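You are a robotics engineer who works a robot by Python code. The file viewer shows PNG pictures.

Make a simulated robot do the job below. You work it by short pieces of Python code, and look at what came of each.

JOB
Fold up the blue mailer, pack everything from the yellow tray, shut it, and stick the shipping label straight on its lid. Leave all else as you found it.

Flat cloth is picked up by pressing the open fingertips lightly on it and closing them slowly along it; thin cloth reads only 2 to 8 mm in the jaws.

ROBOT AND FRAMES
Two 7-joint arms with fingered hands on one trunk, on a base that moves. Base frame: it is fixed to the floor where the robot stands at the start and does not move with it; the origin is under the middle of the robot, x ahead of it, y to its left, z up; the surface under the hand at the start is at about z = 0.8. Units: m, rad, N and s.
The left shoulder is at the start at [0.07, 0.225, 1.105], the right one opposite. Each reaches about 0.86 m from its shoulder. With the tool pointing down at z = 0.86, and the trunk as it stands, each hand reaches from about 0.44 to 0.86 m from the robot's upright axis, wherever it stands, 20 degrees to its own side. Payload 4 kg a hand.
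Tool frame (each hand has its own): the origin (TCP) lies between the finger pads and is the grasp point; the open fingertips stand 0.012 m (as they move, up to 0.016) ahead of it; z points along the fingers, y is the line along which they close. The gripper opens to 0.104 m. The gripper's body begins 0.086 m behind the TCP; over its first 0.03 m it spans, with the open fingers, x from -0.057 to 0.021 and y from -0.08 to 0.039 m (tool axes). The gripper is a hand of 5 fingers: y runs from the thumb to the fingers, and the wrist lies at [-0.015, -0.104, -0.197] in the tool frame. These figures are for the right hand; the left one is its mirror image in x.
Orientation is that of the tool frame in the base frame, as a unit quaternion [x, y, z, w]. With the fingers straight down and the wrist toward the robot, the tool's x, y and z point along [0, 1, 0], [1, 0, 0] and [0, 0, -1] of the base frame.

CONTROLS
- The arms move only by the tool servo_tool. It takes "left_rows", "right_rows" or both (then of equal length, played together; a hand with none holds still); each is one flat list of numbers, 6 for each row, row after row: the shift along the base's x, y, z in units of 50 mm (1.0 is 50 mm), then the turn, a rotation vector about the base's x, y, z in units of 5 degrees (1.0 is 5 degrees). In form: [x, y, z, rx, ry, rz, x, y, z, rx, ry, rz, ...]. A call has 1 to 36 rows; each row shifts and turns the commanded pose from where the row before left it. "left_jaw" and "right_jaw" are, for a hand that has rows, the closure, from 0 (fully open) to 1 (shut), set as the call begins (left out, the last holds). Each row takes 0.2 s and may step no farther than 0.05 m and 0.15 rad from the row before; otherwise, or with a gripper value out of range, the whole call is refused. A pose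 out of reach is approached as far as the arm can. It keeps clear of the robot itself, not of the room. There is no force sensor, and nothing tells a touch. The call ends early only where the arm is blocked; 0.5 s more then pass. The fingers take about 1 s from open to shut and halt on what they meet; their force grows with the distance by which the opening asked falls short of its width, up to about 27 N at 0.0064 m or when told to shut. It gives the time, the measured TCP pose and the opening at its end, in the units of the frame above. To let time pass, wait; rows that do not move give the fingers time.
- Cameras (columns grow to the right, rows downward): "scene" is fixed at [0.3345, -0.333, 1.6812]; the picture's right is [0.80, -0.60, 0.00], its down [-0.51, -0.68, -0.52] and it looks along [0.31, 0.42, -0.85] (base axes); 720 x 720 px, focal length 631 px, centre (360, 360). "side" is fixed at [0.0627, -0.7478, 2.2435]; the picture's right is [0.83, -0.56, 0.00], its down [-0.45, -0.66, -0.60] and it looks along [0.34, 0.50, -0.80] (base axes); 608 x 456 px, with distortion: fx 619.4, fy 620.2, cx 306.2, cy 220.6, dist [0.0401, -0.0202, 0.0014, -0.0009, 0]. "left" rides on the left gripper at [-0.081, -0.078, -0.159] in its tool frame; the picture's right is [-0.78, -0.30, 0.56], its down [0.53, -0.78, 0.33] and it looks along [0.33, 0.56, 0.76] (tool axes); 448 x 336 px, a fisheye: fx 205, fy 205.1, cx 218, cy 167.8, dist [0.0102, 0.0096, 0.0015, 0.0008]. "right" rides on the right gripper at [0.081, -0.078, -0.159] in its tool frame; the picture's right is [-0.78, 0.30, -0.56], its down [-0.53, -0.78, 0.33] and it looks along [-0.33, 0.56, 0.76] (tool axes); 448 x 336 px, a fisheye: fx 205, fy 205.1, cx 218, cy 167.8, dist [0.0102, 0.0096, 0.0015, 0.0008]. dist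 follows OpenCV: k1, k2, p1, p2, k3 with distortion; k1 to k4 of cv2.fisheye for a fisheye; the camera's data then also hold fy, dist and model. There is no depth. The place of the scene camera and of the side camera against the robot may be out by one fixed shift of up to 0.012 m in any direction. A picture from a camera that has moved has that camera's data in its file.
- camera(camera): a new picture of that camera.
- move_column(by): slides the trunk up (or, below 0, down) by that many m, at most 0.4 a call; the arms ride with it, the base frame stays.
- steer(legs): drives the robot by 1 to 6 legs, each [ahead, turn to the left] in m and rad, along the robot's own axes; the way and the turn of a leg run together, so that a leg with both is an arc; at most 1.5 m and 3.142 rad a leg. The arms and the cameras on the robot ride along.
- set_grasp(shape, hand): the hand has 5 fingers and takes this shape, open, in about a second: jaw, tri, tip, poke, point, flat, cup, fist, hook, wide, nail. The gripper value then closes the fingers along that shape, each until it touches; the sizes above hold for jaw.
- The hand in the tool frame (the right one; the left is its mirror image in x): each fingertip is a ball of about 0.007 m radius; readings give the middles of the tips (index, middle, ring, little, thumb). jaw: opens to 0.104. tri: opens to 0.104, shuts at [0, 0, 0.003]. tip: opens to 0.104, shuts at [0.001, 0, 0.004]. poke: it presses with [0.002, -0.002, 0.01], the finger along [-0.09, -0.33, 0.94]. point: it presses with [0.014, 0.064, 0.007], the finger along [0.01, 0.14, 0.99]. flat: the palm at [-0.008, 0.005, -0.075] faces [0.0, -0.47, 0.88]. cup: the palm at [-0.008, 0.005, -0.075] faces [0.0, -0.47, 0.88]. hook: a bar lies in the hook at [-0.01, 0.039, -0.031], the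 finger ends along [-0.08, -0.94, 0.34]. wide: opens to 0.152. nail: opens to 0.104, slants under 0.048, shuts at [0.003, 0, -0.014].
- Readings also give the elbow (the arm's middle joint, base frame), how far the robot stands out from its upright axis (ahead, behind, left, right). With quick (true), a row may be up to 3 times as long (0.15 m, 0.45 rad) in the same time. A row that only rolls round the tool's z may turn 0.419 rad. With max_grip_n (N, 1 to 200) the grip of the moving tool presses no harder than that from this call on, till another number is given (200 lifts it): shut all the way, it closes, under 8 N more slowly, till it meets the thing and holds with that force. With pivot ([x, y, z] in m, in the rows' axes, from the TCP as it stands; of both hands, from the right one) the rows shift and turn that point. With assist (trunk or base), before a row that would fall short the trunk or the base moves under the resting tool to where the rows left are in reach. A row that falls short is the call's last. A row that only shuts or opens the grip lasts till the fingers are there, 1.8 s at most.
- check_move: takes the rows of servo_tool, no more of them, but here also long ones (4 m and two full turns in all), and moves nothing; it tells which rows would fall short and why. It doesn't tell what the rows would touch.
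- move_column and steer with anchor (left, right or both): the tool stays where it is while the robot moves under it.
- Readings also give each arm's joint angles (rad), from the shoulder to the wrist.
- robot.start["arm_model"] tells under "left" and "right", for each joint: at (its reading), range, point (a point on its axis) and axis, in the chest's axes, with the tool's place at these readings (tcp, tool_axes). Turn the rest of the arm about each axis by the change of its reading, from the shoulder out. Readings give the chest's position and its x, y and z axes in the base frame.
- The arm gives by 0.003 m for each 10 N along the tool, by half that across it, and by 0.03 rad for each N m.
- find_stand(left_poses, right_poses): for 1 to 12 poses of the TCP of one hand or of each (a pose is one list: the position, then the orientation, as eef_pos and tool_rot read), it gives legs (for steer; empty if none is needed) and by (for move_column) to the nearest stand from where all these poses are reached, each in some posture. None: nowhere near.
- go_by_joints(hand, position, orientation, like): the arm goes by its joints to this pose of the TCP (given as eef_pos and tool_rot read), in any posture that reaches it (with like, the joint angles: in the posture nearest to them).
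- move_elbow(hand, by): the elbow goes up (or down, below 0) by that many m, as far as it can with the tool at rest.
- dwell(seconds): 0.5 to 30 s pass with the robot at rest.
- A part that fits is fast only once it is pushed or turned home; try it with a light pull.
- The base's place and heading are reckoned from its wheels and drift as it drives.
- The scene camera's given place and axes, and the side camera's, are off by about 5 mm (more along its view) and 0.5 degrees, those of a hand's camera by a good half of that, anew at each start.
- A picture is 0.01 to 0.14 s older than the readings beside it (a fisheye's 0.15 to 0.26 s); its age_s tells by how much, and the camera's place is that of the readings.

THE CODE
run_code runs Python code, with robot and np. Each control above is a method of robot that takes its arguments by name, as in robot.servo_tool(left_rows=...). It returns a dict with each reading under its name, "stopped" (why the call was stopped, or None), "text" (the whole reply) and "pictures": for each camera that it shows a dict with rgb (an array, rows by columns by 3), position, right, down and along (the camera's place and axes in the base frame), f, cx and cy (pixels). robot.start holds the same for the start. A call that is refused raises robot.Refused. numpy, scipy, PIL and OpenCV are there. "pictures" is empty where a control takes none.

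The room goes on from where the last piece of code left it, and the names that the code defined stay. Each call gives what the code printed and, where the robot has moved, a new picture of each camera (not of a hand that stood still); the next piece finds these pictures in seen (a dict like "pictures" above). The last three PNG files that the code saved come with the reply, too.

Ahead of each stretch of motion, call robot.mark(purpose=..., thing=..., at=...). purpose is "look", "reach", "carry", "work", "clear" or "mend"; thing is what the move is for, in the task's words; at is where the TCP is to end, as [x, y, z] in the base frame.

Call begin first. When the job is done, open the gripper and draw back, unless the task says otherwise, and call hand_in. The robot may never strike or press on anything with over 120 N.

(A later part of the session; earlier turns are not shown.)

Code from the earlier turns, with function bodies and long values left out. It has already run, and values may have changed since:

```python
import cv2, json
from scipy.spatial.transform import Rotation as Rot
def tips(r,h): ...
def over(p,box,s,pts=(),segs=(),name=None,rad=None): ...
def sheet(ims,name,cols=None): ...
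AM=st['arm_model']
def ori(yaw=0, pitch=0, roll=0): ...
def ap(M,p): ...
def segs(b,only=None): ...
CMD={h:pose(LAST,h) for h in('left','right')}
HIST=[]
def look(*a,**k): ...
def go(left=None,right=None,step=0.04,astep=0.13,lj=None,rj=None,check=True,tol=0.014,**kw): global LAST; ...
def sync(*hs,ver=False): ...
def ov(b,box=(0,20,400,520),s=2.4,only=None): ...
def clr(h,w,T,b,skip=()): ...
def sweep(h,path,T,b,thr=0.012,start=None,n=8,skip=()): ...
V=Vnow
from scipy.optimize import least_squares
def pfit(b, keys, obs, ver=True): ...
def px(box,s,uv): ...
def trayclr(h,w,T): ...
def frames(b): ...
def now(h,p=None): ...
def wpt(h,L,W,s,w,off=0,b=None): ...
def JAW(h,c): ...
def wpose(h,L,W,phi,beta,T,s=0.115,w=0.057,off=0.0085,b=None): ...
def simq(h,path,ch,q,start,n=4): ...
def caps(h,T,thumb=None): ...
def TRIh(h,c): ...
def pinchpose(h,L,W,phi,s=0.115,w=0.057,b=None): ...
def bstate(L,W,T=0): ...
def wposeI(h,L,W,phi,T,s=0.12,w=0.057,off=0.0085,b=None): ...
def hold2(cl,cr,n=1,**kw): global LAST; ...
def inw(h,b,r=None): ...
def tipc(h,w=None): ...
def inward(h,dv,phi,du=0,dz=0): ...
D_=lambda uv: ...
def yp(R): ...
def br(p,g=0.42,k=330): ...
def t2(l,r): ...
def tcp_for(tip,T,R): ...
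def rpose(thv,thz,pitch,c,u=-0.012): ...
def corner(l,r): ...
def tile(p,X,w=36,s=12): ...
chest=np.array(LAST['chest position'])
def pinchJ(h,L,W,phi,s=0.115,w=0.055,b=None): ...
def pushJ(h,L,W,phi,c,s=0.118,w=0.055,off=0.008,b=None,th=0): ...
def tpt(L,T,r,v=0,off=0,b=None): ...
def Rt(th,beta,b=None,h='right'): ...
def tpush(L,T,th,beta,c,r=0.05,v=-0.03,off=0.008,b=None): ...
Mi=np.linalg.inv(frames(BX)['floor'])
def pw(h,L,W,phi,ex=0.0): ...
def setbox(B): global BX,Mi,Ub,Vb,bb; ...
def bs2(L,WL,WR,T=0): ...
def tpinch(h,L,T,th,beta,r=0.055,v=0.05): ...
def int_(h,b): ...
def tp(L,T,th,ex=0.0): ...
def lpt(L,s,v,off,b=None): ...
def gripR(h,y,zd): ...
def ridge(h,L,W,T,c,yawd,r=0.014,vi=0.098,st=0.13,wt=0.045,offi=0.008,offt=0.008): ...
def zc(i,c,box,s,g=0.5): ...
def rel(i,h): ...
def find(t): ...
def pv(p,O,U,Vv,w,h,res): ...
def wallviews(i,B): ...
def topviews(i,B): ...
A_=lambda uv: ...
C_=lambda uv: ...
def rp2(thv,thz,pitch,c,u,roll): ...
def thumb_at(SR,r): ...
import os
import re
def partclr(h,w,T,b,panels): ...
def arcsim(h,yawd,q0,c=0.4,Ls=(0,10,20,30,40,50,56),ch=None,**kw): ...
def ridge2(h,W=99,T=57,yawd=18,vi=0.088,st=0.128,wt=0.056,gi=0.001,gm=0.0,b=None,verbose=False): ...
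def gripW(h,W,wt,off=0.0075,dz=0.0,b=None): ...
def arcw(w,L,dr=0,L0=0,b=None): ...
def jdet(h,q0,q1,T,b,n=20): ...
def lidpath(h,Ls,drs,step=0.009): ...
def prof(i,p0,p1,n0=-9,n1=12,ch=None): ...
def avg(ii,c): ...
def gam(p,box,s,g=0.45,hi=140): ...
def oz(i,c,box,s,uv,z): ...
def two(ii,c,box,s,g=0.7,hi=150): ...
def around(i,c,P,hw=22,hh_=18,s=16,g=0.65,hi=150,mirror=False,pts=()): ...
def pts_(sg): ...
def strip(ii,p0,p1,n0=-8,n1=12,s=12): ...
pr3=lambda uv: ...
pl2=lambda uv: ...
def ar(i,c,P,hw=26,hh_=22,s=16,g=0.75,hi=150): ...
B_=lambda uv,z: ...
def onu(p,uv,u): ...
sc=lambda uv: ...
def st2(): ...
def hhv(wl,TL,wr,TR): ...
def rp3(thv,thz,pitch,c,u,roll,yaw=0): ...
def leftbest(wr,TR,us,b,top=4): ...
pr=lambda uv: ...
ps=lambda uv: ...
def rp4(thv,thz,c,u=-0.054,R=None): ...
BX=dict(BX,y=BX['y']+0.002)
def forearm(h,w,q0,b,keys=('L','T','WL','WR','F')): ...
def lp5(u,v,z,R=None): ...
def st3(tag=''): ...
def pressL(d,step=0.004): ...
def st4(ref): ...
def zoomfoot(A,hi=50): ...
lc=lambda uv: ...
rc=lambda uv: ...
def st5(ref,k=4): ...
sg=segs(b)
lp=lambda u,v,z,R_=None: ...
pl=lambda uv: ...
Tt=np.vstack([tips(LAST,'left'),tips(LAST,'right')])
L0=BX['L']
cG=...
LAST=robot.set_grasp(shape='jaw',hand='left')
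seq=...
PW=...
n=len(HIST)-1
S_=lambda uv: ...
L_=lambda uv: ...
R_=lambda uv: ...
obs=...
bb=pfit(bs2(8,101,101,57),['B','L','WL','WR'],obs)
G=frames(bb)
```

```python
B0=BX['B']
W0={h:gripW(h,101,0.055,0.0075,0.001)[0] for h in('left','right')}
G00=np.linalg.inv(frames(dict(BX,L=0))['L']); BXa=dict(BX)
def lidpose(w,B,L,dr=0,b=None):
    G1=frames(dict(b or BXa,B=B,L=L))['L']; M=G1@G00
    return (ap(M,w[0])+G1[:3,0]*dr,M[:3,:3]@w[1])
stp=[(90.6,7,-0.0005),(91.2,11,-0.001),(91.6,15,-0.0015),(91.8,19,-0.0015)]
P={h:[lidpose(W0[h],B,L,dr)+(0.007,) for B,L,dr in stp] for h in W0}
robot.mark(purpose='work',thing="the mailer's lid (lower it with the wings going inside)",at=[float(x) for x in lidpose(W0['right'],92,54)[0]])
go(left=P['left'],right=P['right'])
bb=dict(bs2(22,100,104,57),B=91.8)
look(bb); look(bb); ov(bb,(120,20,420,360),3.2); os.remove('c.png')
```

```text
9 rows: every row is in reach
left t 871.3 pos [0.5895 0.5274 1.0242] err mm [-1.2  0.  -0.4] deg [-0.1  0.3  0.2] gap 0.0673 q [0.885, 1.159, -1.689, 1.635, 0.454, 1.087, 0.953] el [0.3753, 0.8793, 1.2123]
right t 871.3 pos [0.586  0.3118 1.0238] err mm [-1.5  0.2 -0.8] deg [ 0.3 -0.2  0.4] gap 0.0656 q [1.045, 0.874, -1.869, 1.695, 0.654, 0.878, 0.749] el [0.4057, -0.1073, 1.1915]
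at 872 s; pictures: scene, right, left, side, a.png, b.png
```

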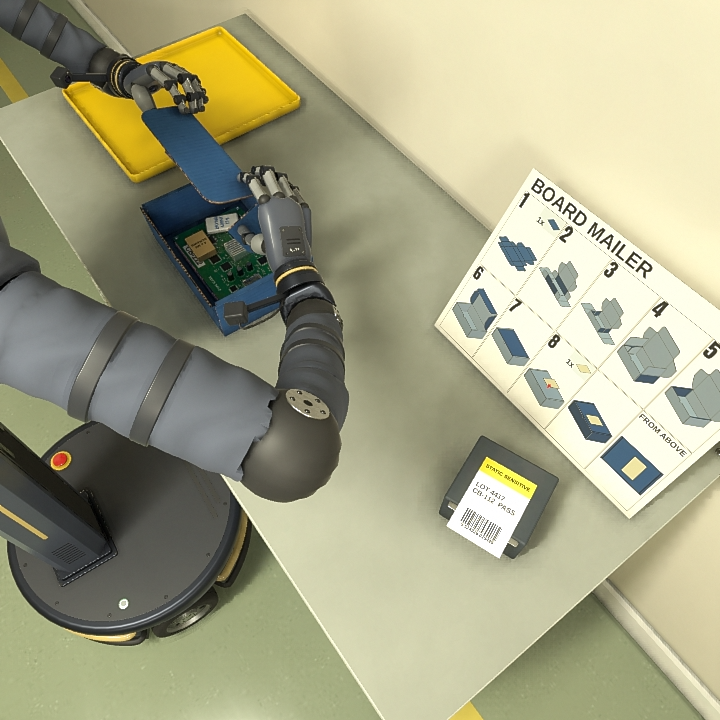

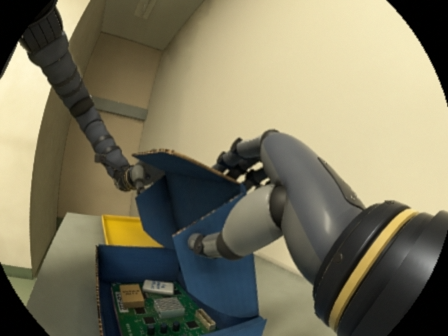

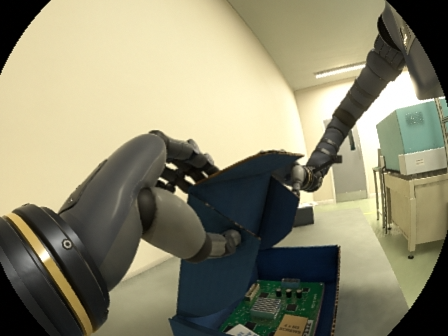

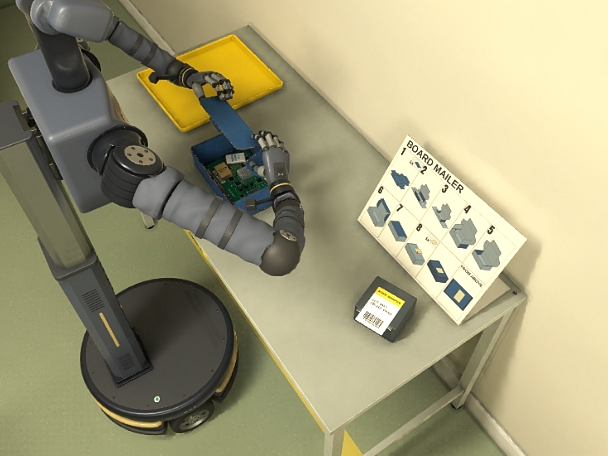

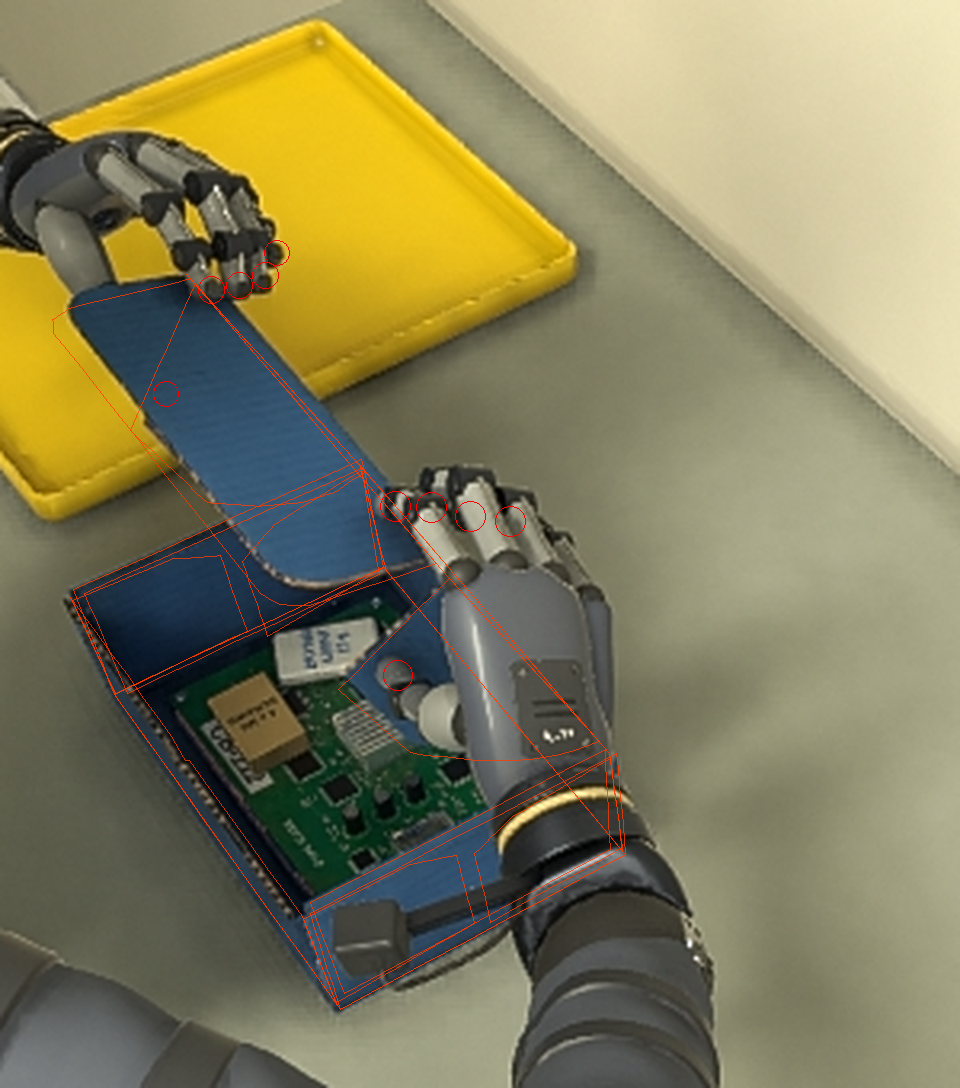

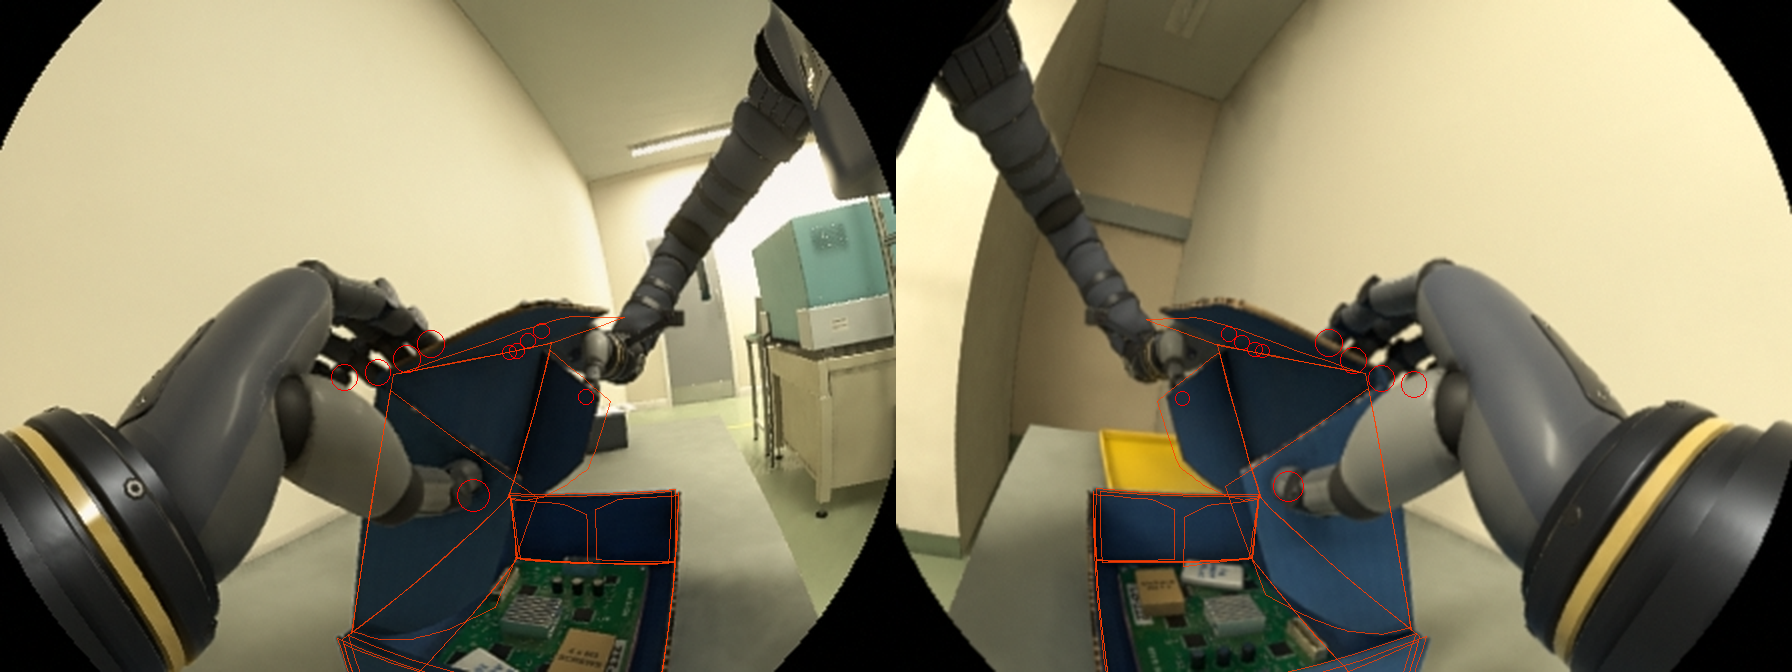

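```python
print(LAST['left_fingertips'],LAST['right_fingertips']); print(HIST[-3][0]['left_fingertips'],HIST[-3][0]['right_fingertips'])
LAST=robot.camera(camera='left'); print(LAST['left_fingertips'],LAST['right_fingertips'])
bb=dict(bs2(19,100,104,57),B=91.8)
look(bb); n=len(HIST)-1
Tt=np.vstack([tips(LAST,'left'),tips(LAST,'right')]); sg=segs(bb,['L','T','WL','WR','SL','SR','B'])
over(br(V['left'],0.6,230),(160,140,345,336),6,Tt,sg,'b.png',rad=.007); over(br(V['right'],0.6,230),(90,140,275,336),6,Tt,sg,'c.png',rad=.007)
os.remove('a.png')
```

```text
[[-0.0056, 0.0388, 0.0041], [0.0105, 0.0396, 0.0037], [0.0279, 0.0407, 0.0002], [0.0418, 0.0416, -0.0116], [0.0003, -0.04, 0.0028]] [[0.0065, 0.0393, 0.0038], [-0.0107, 0.039, 0.0036], [-0.0283, 0.0364, -0.0005], [-0.0425, 0.037, -0.0118], [-0.0002, -0.0378, 0.0042]]
[[-0.0068, 0.04, 0.0034], [0.0105, 0.0396, 0.0037], [0.0279, 0.0407, 0.0002], [0.0418, 0.0416, -0.0116], [-0.0001, -0.0409, 0.0021]] [[0.0061, 0.0401, 0.0039], [-0.0116, 0.0408, 0.0042], [-0.0281, 0.0409, -0.0011], [-0.0419, 0.041, -0.0114], [-0.0001, -0.0403, 0.0033]]
Traceback (most recent call last):
  File "code524", line 3, in <module>
    LAST=robot.camera(camera='left'); print(LAST['left_fingertips'],LAST['right_fingertips'])
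                                            ~~~~^^^^^^^^^^^^^^^^^^^
KeyError: 'left_fingertips'
at 872 s; pictures: none, as the robot has not moved
```

```python
LAST=HIST[-1][0]
bb=dict(bs2(19,100,104,57),B=91.8)
look(bb); n=len(HIST)-1
Tt=np.vstack([tips(LAST,'left'),tips(LAST,'right')]); sg=segs(bb,['L','T','WL','WR','SL','SR','B'])
over(br(V['left'],0.6,230),(160,140,345,336),6,Tt,sg,'b.png',rad=.007); over(br(V['right'],0.6,230),(90,140,275,336),6,Tt,sg,'c.png',rad=.007)
os.remove('a.png')
print(robot.check_move(left_rows=[0]*6,right_rows=[0]*6)['text'])
print(tips(LAST,'left'))
```

```text
every row is in reach
left fingertips at the last pose, as now bent (base frame): [[0.6, 0.51, 1.056], [0.616, 0.512, 1.05], [0.629, 0.52, 1.042], [0.643, 0.532, 1.042], [0.577, 0.535, 0.998]]
right fingertips at the last pose, as now bent (base frame): [[0.598, 0.329, 1.058], [0.614, 0.327, 1.052], [0.627, 0.319, 1.042], [0.641, 0.306, 1.043], [0.572, 0.303, 0.992]]
[[0.6007 0.5093 1.0574]
 [0.6156 0.5116 1.0518]
 [0.6319 0.5169 1.0471]
 [0.6452 0.5295 1.0468]
 [0.5729 0.5388 0.9895]]
at 872 s; pictures: scene, side, b.png, c.png
```

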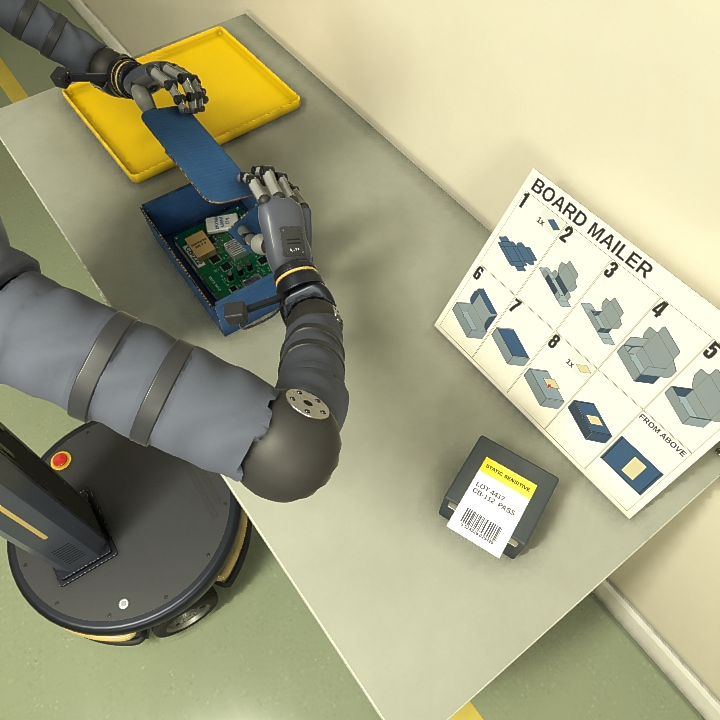

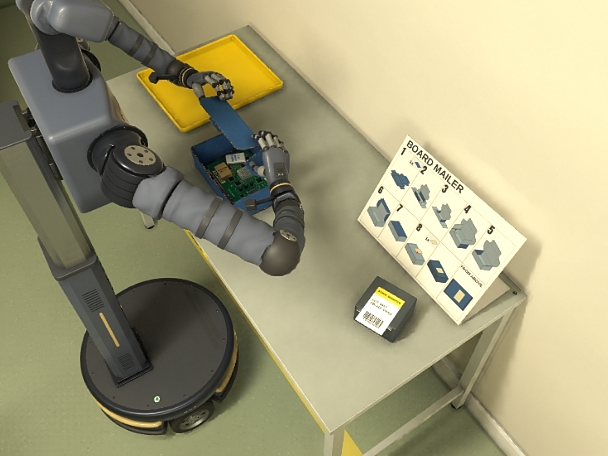

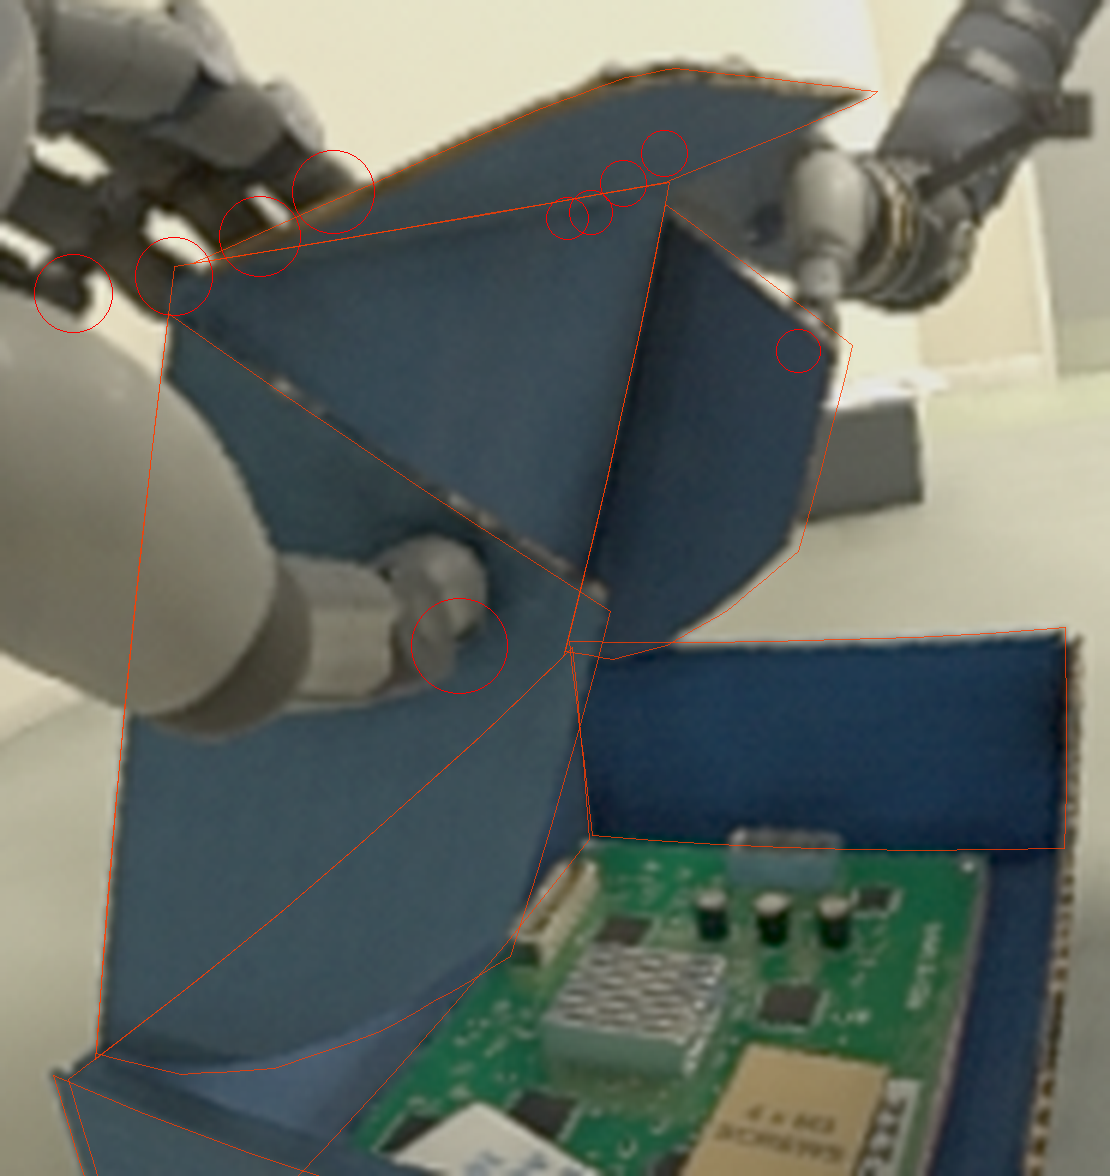

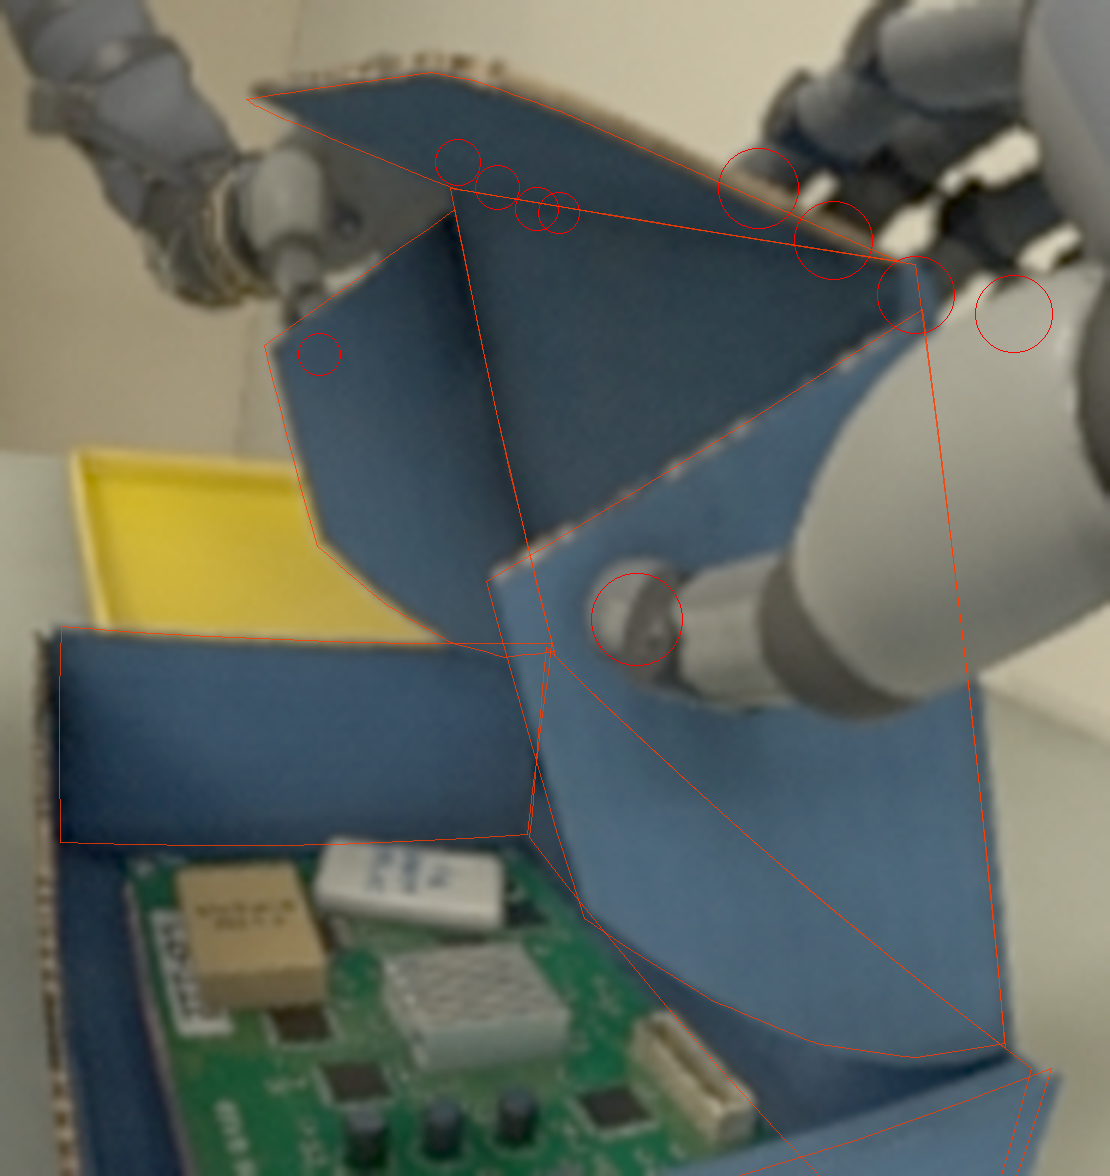

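```python
stp=[(91.9,24,-0.0015),(92,30,-0.0015),(92,36,-0.0015)]
P={h:[lidpose(W0[h],B,L,dr)+(0.009,) for B,L,dr in stp] for h in W0}
go(left=P['left'],right=P['right'])
def ftips():
    t=robot.check_move(left_rows=[0]*6,right_rows=[0]*6)['text']
    return {h:np.array(json.loads(re.search(h+r' fingertips at the last pose[^:]*: (\[\[.*?\]\])',t).group(1))) for h in('left','right')}
def lidview(bb,bl=(150,130,350,336),brr=(85,130,285,336),bs=(110,70,340,350)):
    look(bb); look(bb); F=ftips(); Tt=np.vstack([F['left'],F['right']]); sg=segs(bb,['L','T','WL','WR','SL','SR','B','F'])
    over(br(V['scene'],0.8,255),bs,4,Tt,sg,'a.png',rad=.007)
    sheet([over(br(V['left'],0.6,230),bl,4.8,Tt,sg,rad=.007),over(br(V['right'],0.6,230),brr,4.8,Tt,sg,rad=.007)],'b.png'); os.remove('c.png')
    G=frames(bb)
    for h in F: print(h,np.round(ap(np.linalg.inv(G['L']),F[h]),3).tolist())
bb=dict(bs2(36,104,107,57),B=92)
lidview(bb)
```

```text
6 rows: every row is in reach
left t 873.4 pos [0.5528 0.5277 0.9956] err mm [ 0.3 -0.3  1.5] deg [-0.1  0.1  0.1] gap 0.0549 q [0.75, 1.136, -1.658, 1.6, 0.398, 1.22, 0.595] el [0.3654, 0.8788, 1.1962]
right t 873.4 pos [0.5499 0.3129 0.9924] err mm [ 0.5  0.7 -1.7] deg [ 0.2 -0.1  0.3] gap 0.0619 q [0.922, 0.866, -1.848, 1.665, 0.559, 0.997, 0.431] el [0.3918, -0.1047, 1.1725]
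left [[0.186, 0.091, 0.007], [0.174, 0.094, -0.005], [0.161, 0.102, -0.013], [0.157, 0.115, -0.027], [0.138, 0.117, 0.052]]
right [[0.188, -0.09, 0.004], [0.175, -0.093, -0.007], [0.162, -0.1, -0.015], [0.157, -0.113, -0.03], [0.134, -0.118, 0.054]]
at 873 s; pictures: scene, right, left, side, a.png, b.png
```

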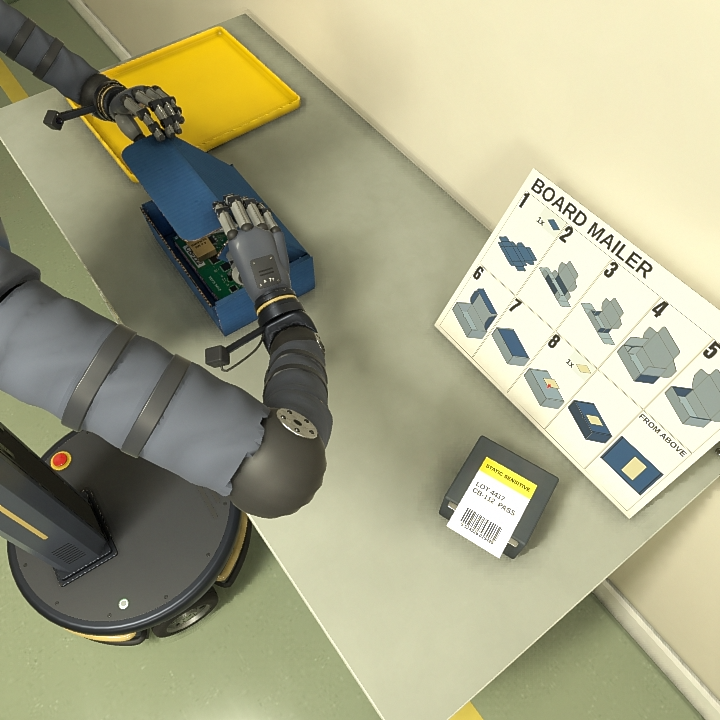

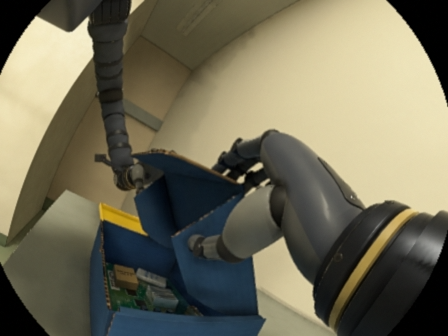

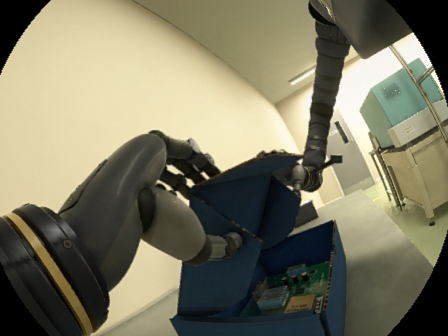

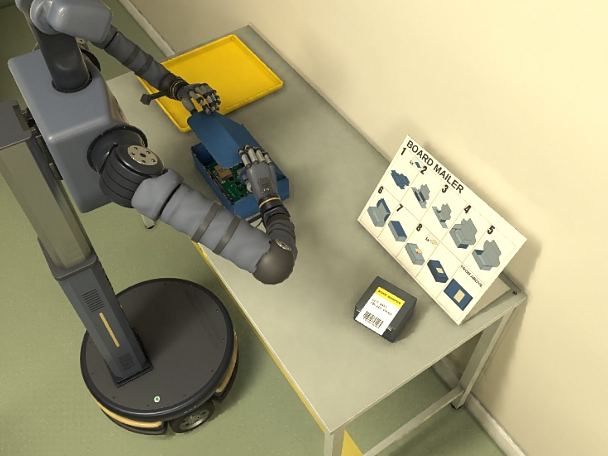

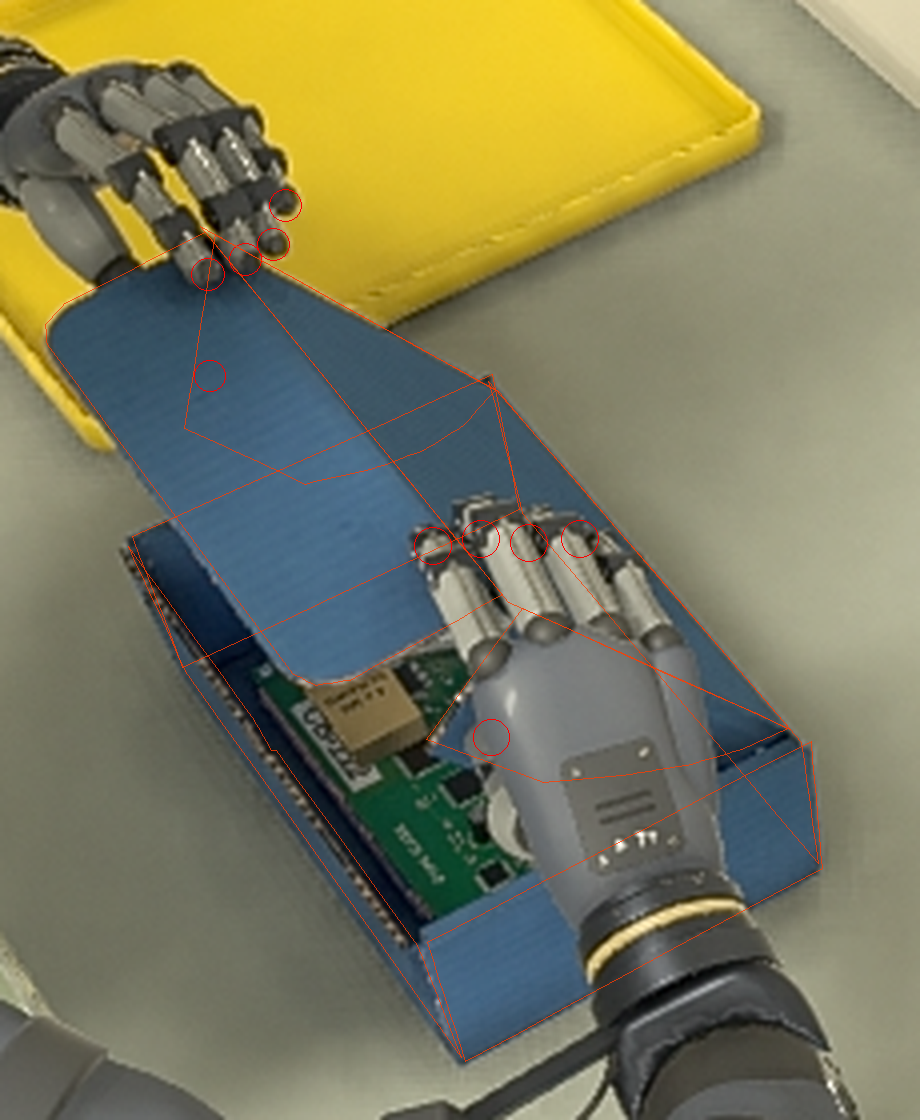

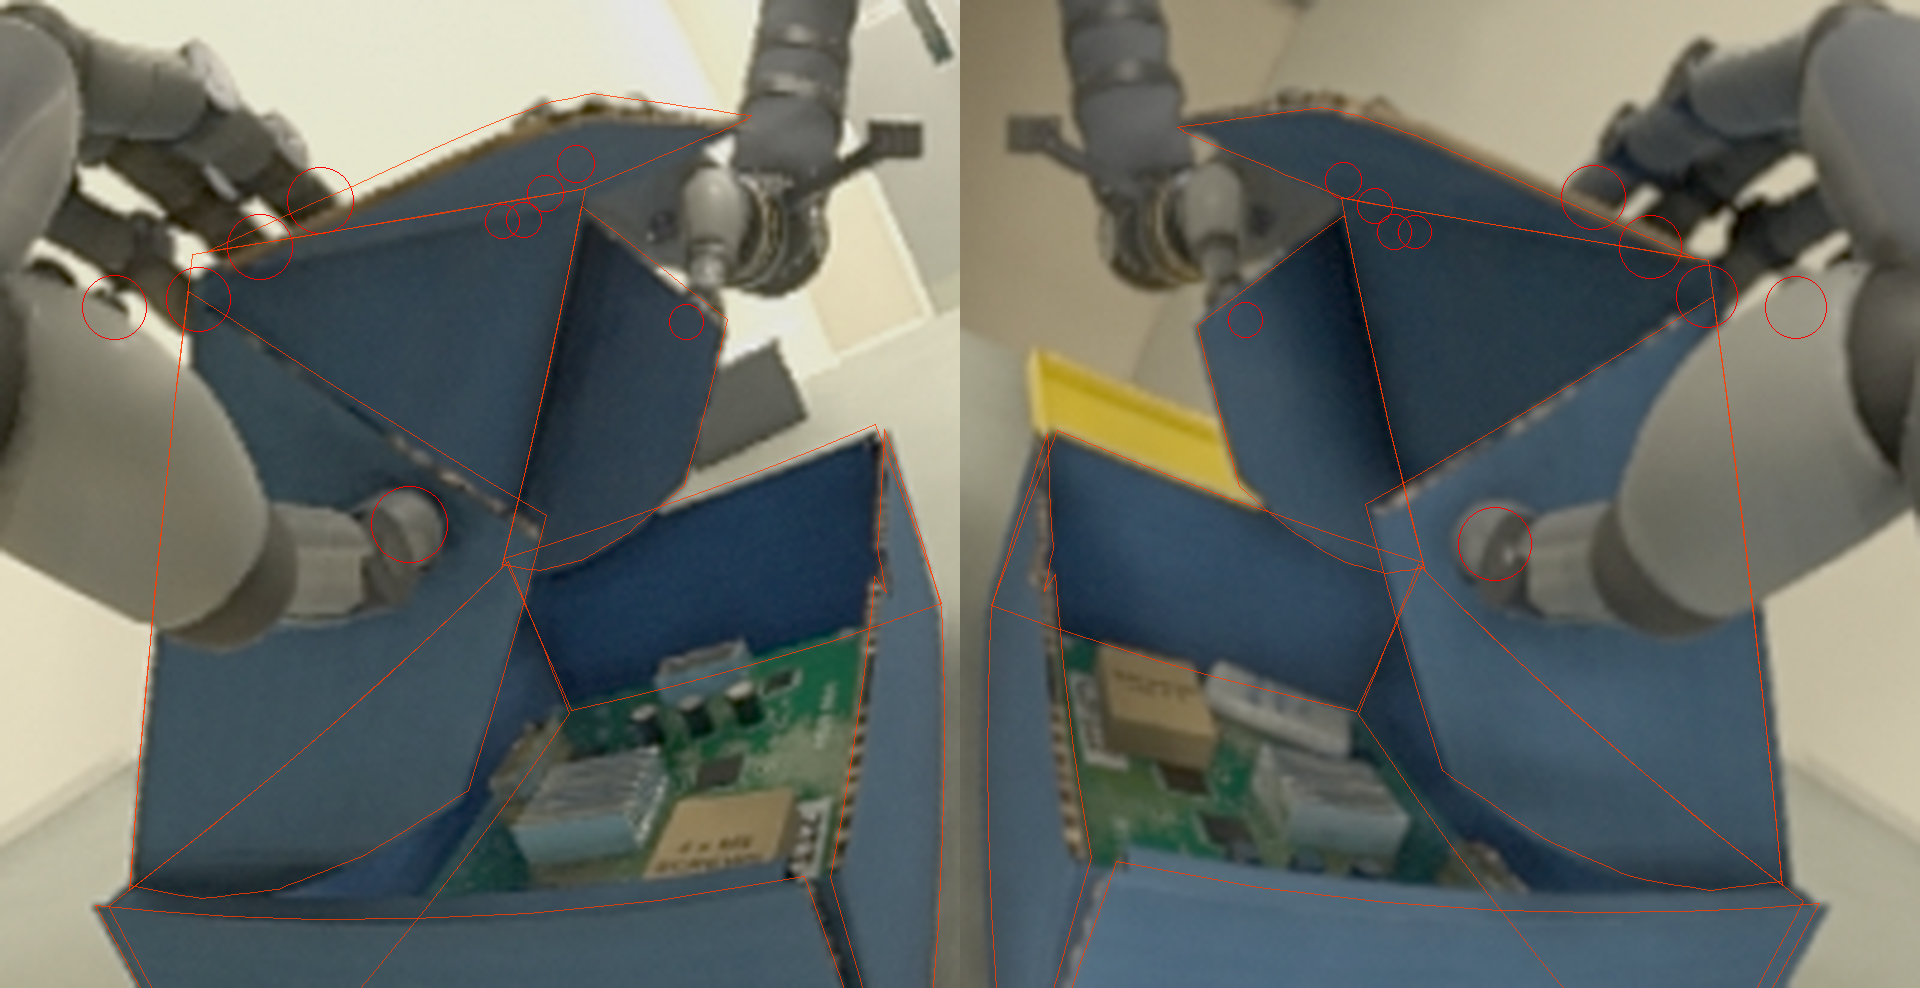

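```python
stp=[(92,42,-0.0015),(92,49,-0.0015),(92,55,-0.0015)]
P={h:[lidpose(W0[h],B,L,dr)+(0.009,) for B,L,dr in stp] for h in W0}
ok=True
for h in P:
    Th=np.array(LAST[h+'_fingertips'])
    for w,(B,L,dr) in zip(P[h],stp):
        b_=dict(bs2(L,104,107,57),B=B); c=clr(h,w,Th,b_,skip=('L','T','WL','WR')); m=min(c.items(),key=lambda kv:kv[1][0]); tc=trayclr(h,w,Th)
        print(h,L,m[0],m[1][1],round(m[1][0]*1e3),'tray',round(tc[0]*1e3)); ok&=m[1][0]>0.006 and tc[0]>0.02
    print([np.round(o[0],2) for o in simq(h,P[h],chest,LAST[h+'_joint angles'],CMD[h])][-1])
if ok:
    go(left=P['left'],right=P['right'])
    bb=dict(bs2(55,104,107,57),B=92)
    lidview(bb,bs=(90,90,340,370))
```

```text
left 42 SL th 53 tray 85
left 49 SL th 36 tray 67
left 55 SL th 21 tray 50
[ 0.64  1.05 -1.64  1.47  0.3   1.37  0.23]
right 42 IR tht 49 tray 401
right 49 SR th 33 tray 393
right 55 SR th 18 tray 386
[ 0.79  0.81 -1.82  1.55  0.43  1.13  0.11]
7 rows: every row is in reach
left t 875.2 pos [0.523  0.5289 0.9498] err mm [-0.3  0.5  0.7] deg [-0.2  0.5  0.1] gap 0.0552 q [0.621, 1.056, -1.623, 1.477, 0.3, 1.37, 0.236] el [0.3623, 0.8648, 1.1652]
right t 875.2 pos [0.5199 0.3126 0.9479] err mm [-0.2  0.  -1.2] deg [-0.  -0.   0.3] gap 0.0615 q [0.805, 0.806, -1.836, 1.545, 0.431, 1.138, 0.106] el [0.3832, -0.0888, 1.1399]
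left [[0.186, 0.091, 0.007], [0.174, 0.095, -0.005], [0.161, 0.102, -0.014], [0.156, 0.115, -0.027], [0.137, 0.118, 0.052]]
right [[0.188, -0.09, 0.004], [0.175, -0.092, -0.006], [0.162, -0.099, -0.016], [0.157, -0.113, -0.03], [0.134, -0.118, 0.055]]
at 875 s; pictures: scene, right, left, side, a.png, b.png
```

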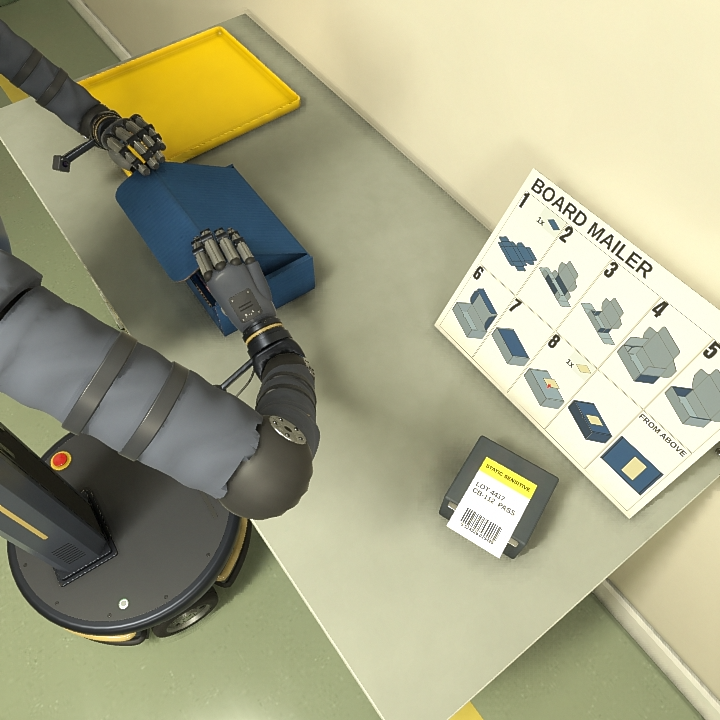

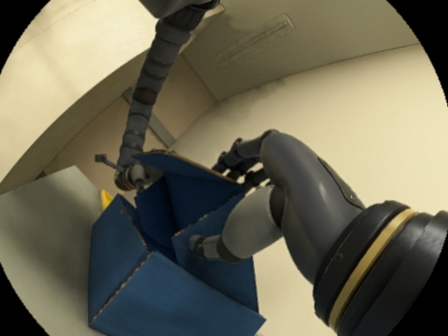

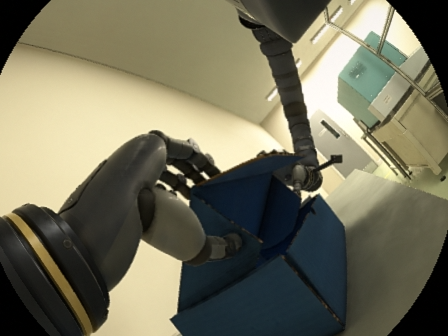

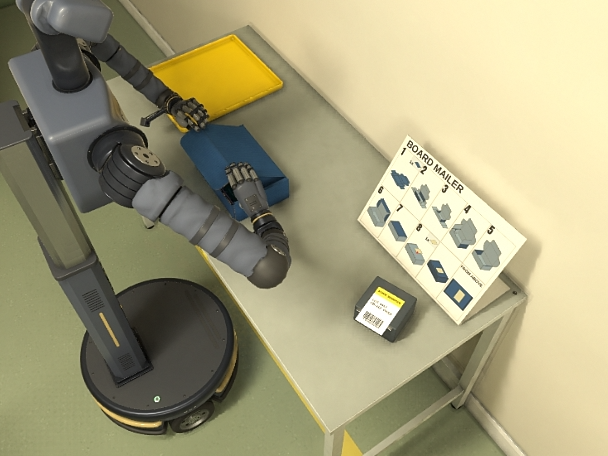

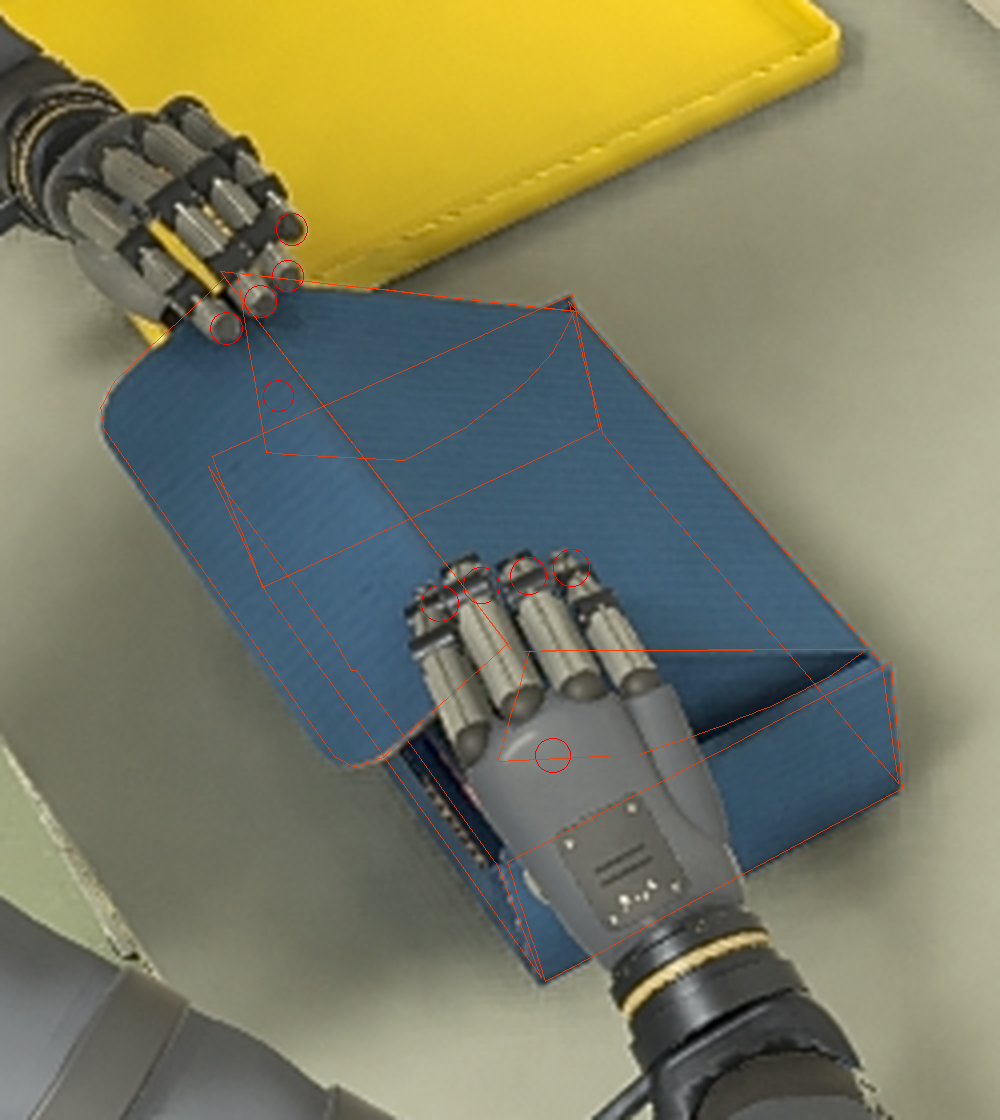

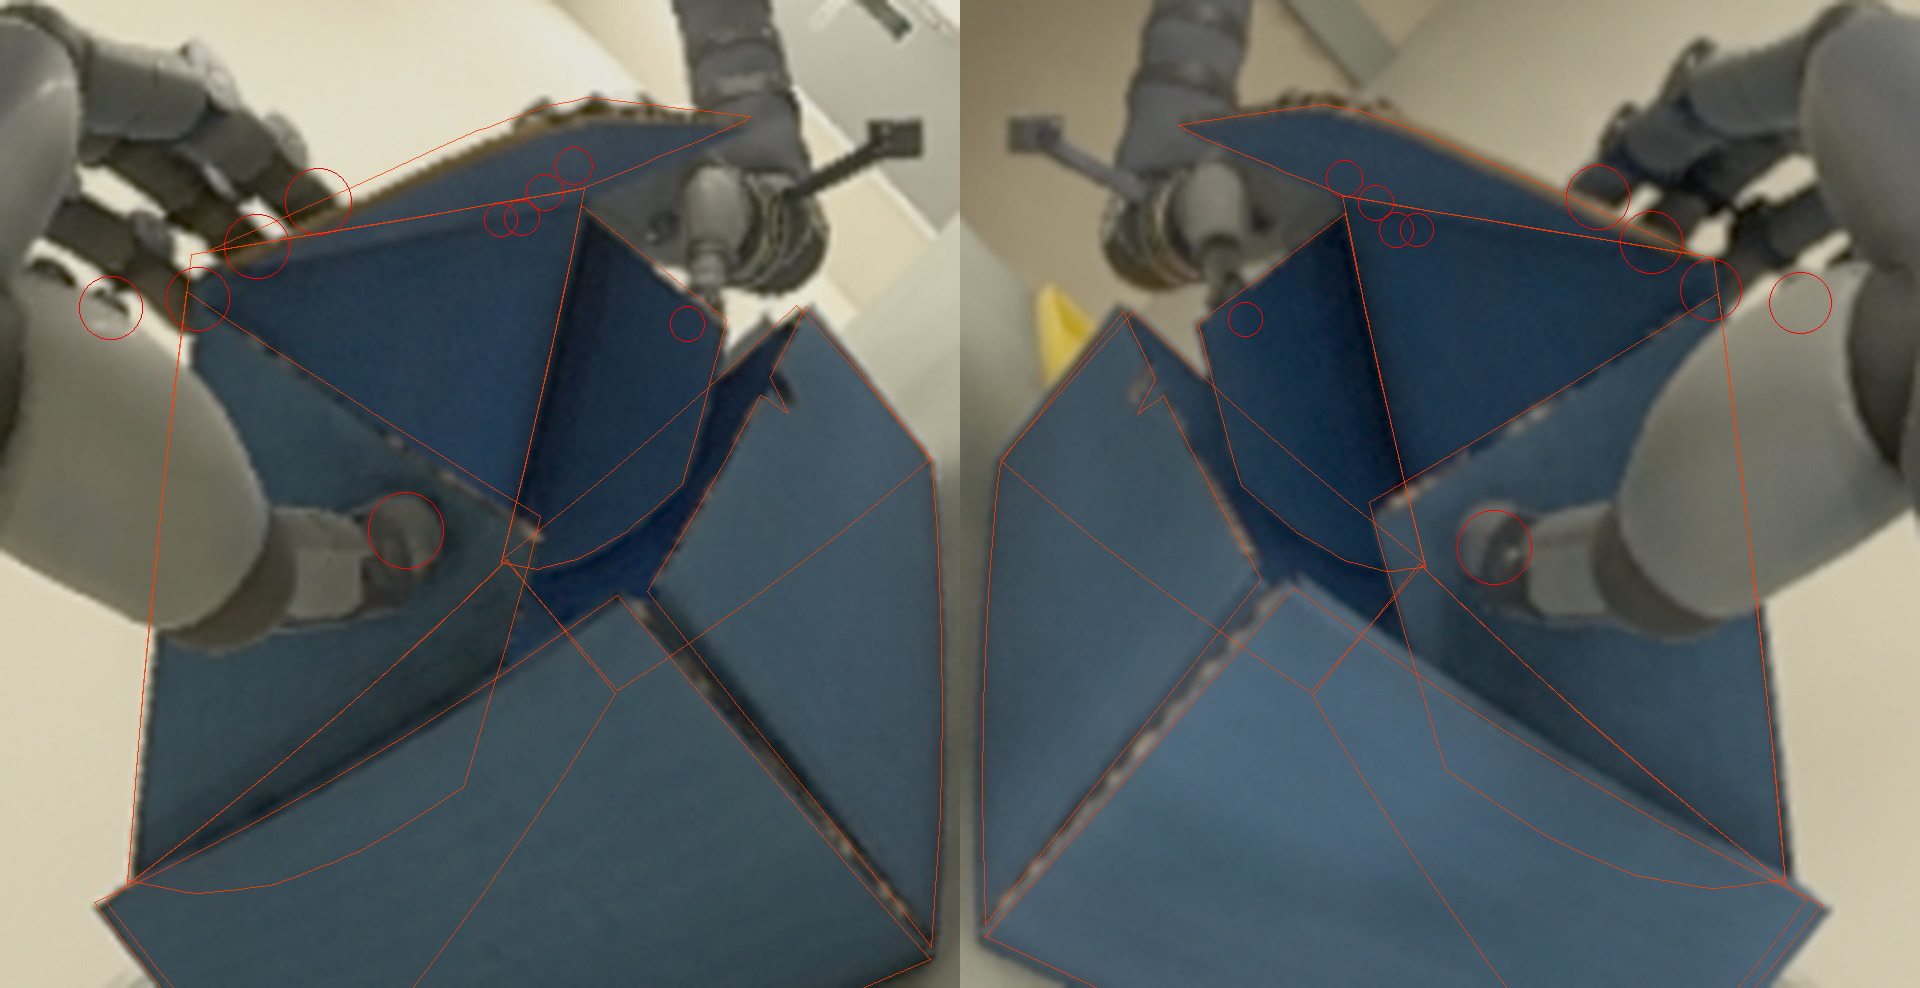

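```python
def unori(R,x0=(0,45,0)):
    s=least_squares(lambda x:Rot.from_matrix(ori(*x)@R.T).as_rotvec(),x0); return np.round(s.x,1)
print(unori(CMD['left'][1],(-70,70,0)),unori(CMD['right'][1],(70,70,0)))
print({h:np.round(AM[h]['range'],2).tolist() for h in AM})
F=ftips(); TN={h:(F[h]-CMD[h][0])@CMD[h][1] for h in F}; print({h:np.round(TN[h],4).tolist() for h in TN}); print(LAST['left_fingertips'],LAST['right_fingertips'])
for h in F: print(h,np.round(ap(Mi,F[h]),3).tolist())
```

```text
[-81.9  71.5  12.7] [ 80.2  71.5 -12.7]
{'left': [[-1.15, 2.97], [-0.4, 2.57], [-2.57, 2.57], [0.03, 2.51], [-2.86, 2.86], [-2.01, 2.01], [-3.0, 3.0]], 'right': [[-1.15, 2.97], [-0.4, 2.57], [-2.57, 2.57], [0.03, 2.51], [-2.86, 2.86], [-2.01, 2.01], [-3.0, 3.0]]}
{'left': [[-0.0064, 0.036, 0.0034], [0.0111, 0.0351, 0.0031], [0.0275, 0.0301, -0.0002], [0.0419, 0.0322, -0.0128], [-0.0007, -0.0358, 0.0028]], 'right': [[0.0054, 0.0393, 0.0042], [-0.011, 0.0377, 0.0045], [-0.0277, 0.0338, 0.0013], [-0.0435, 0.0354, -0.0116], [-0.0, -0.04, 0.0036]]}
[[-0.0064, 0.036, 0.004], [0.0114, 0.0351, 0.0052], [0.0276, 0.0302, 0.0003], [0.0426, 0.0319, -0.0121], [-0.0003, -0.036, 0.0034]] [[0.0065, 0.0393, 0.0038], [-0.01, 0.0367, 0.0045], [-0.0282, 0.0329, 0.0004], [-0.0427, 0.0343, -0.0123], [0.0001, -0.0394, 0.0033]]
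left [[-0.073, 0.091, 0.179], [-0.056, 0.095, 0.182], [-0.041, 0.102, 0.182], [-0.03, 0.115, 0.191], [-0.057, 0.118, 0.114]]
right [[-0.073, -0.09, 0.182], [-0.057, -0.092, 0.184], [-0.041, -0.099, 0.185], [-0.028, -0.113, 0.194], [-0.055, -0.118, 0.11]]
at 875 s; pictures: scene, side
```

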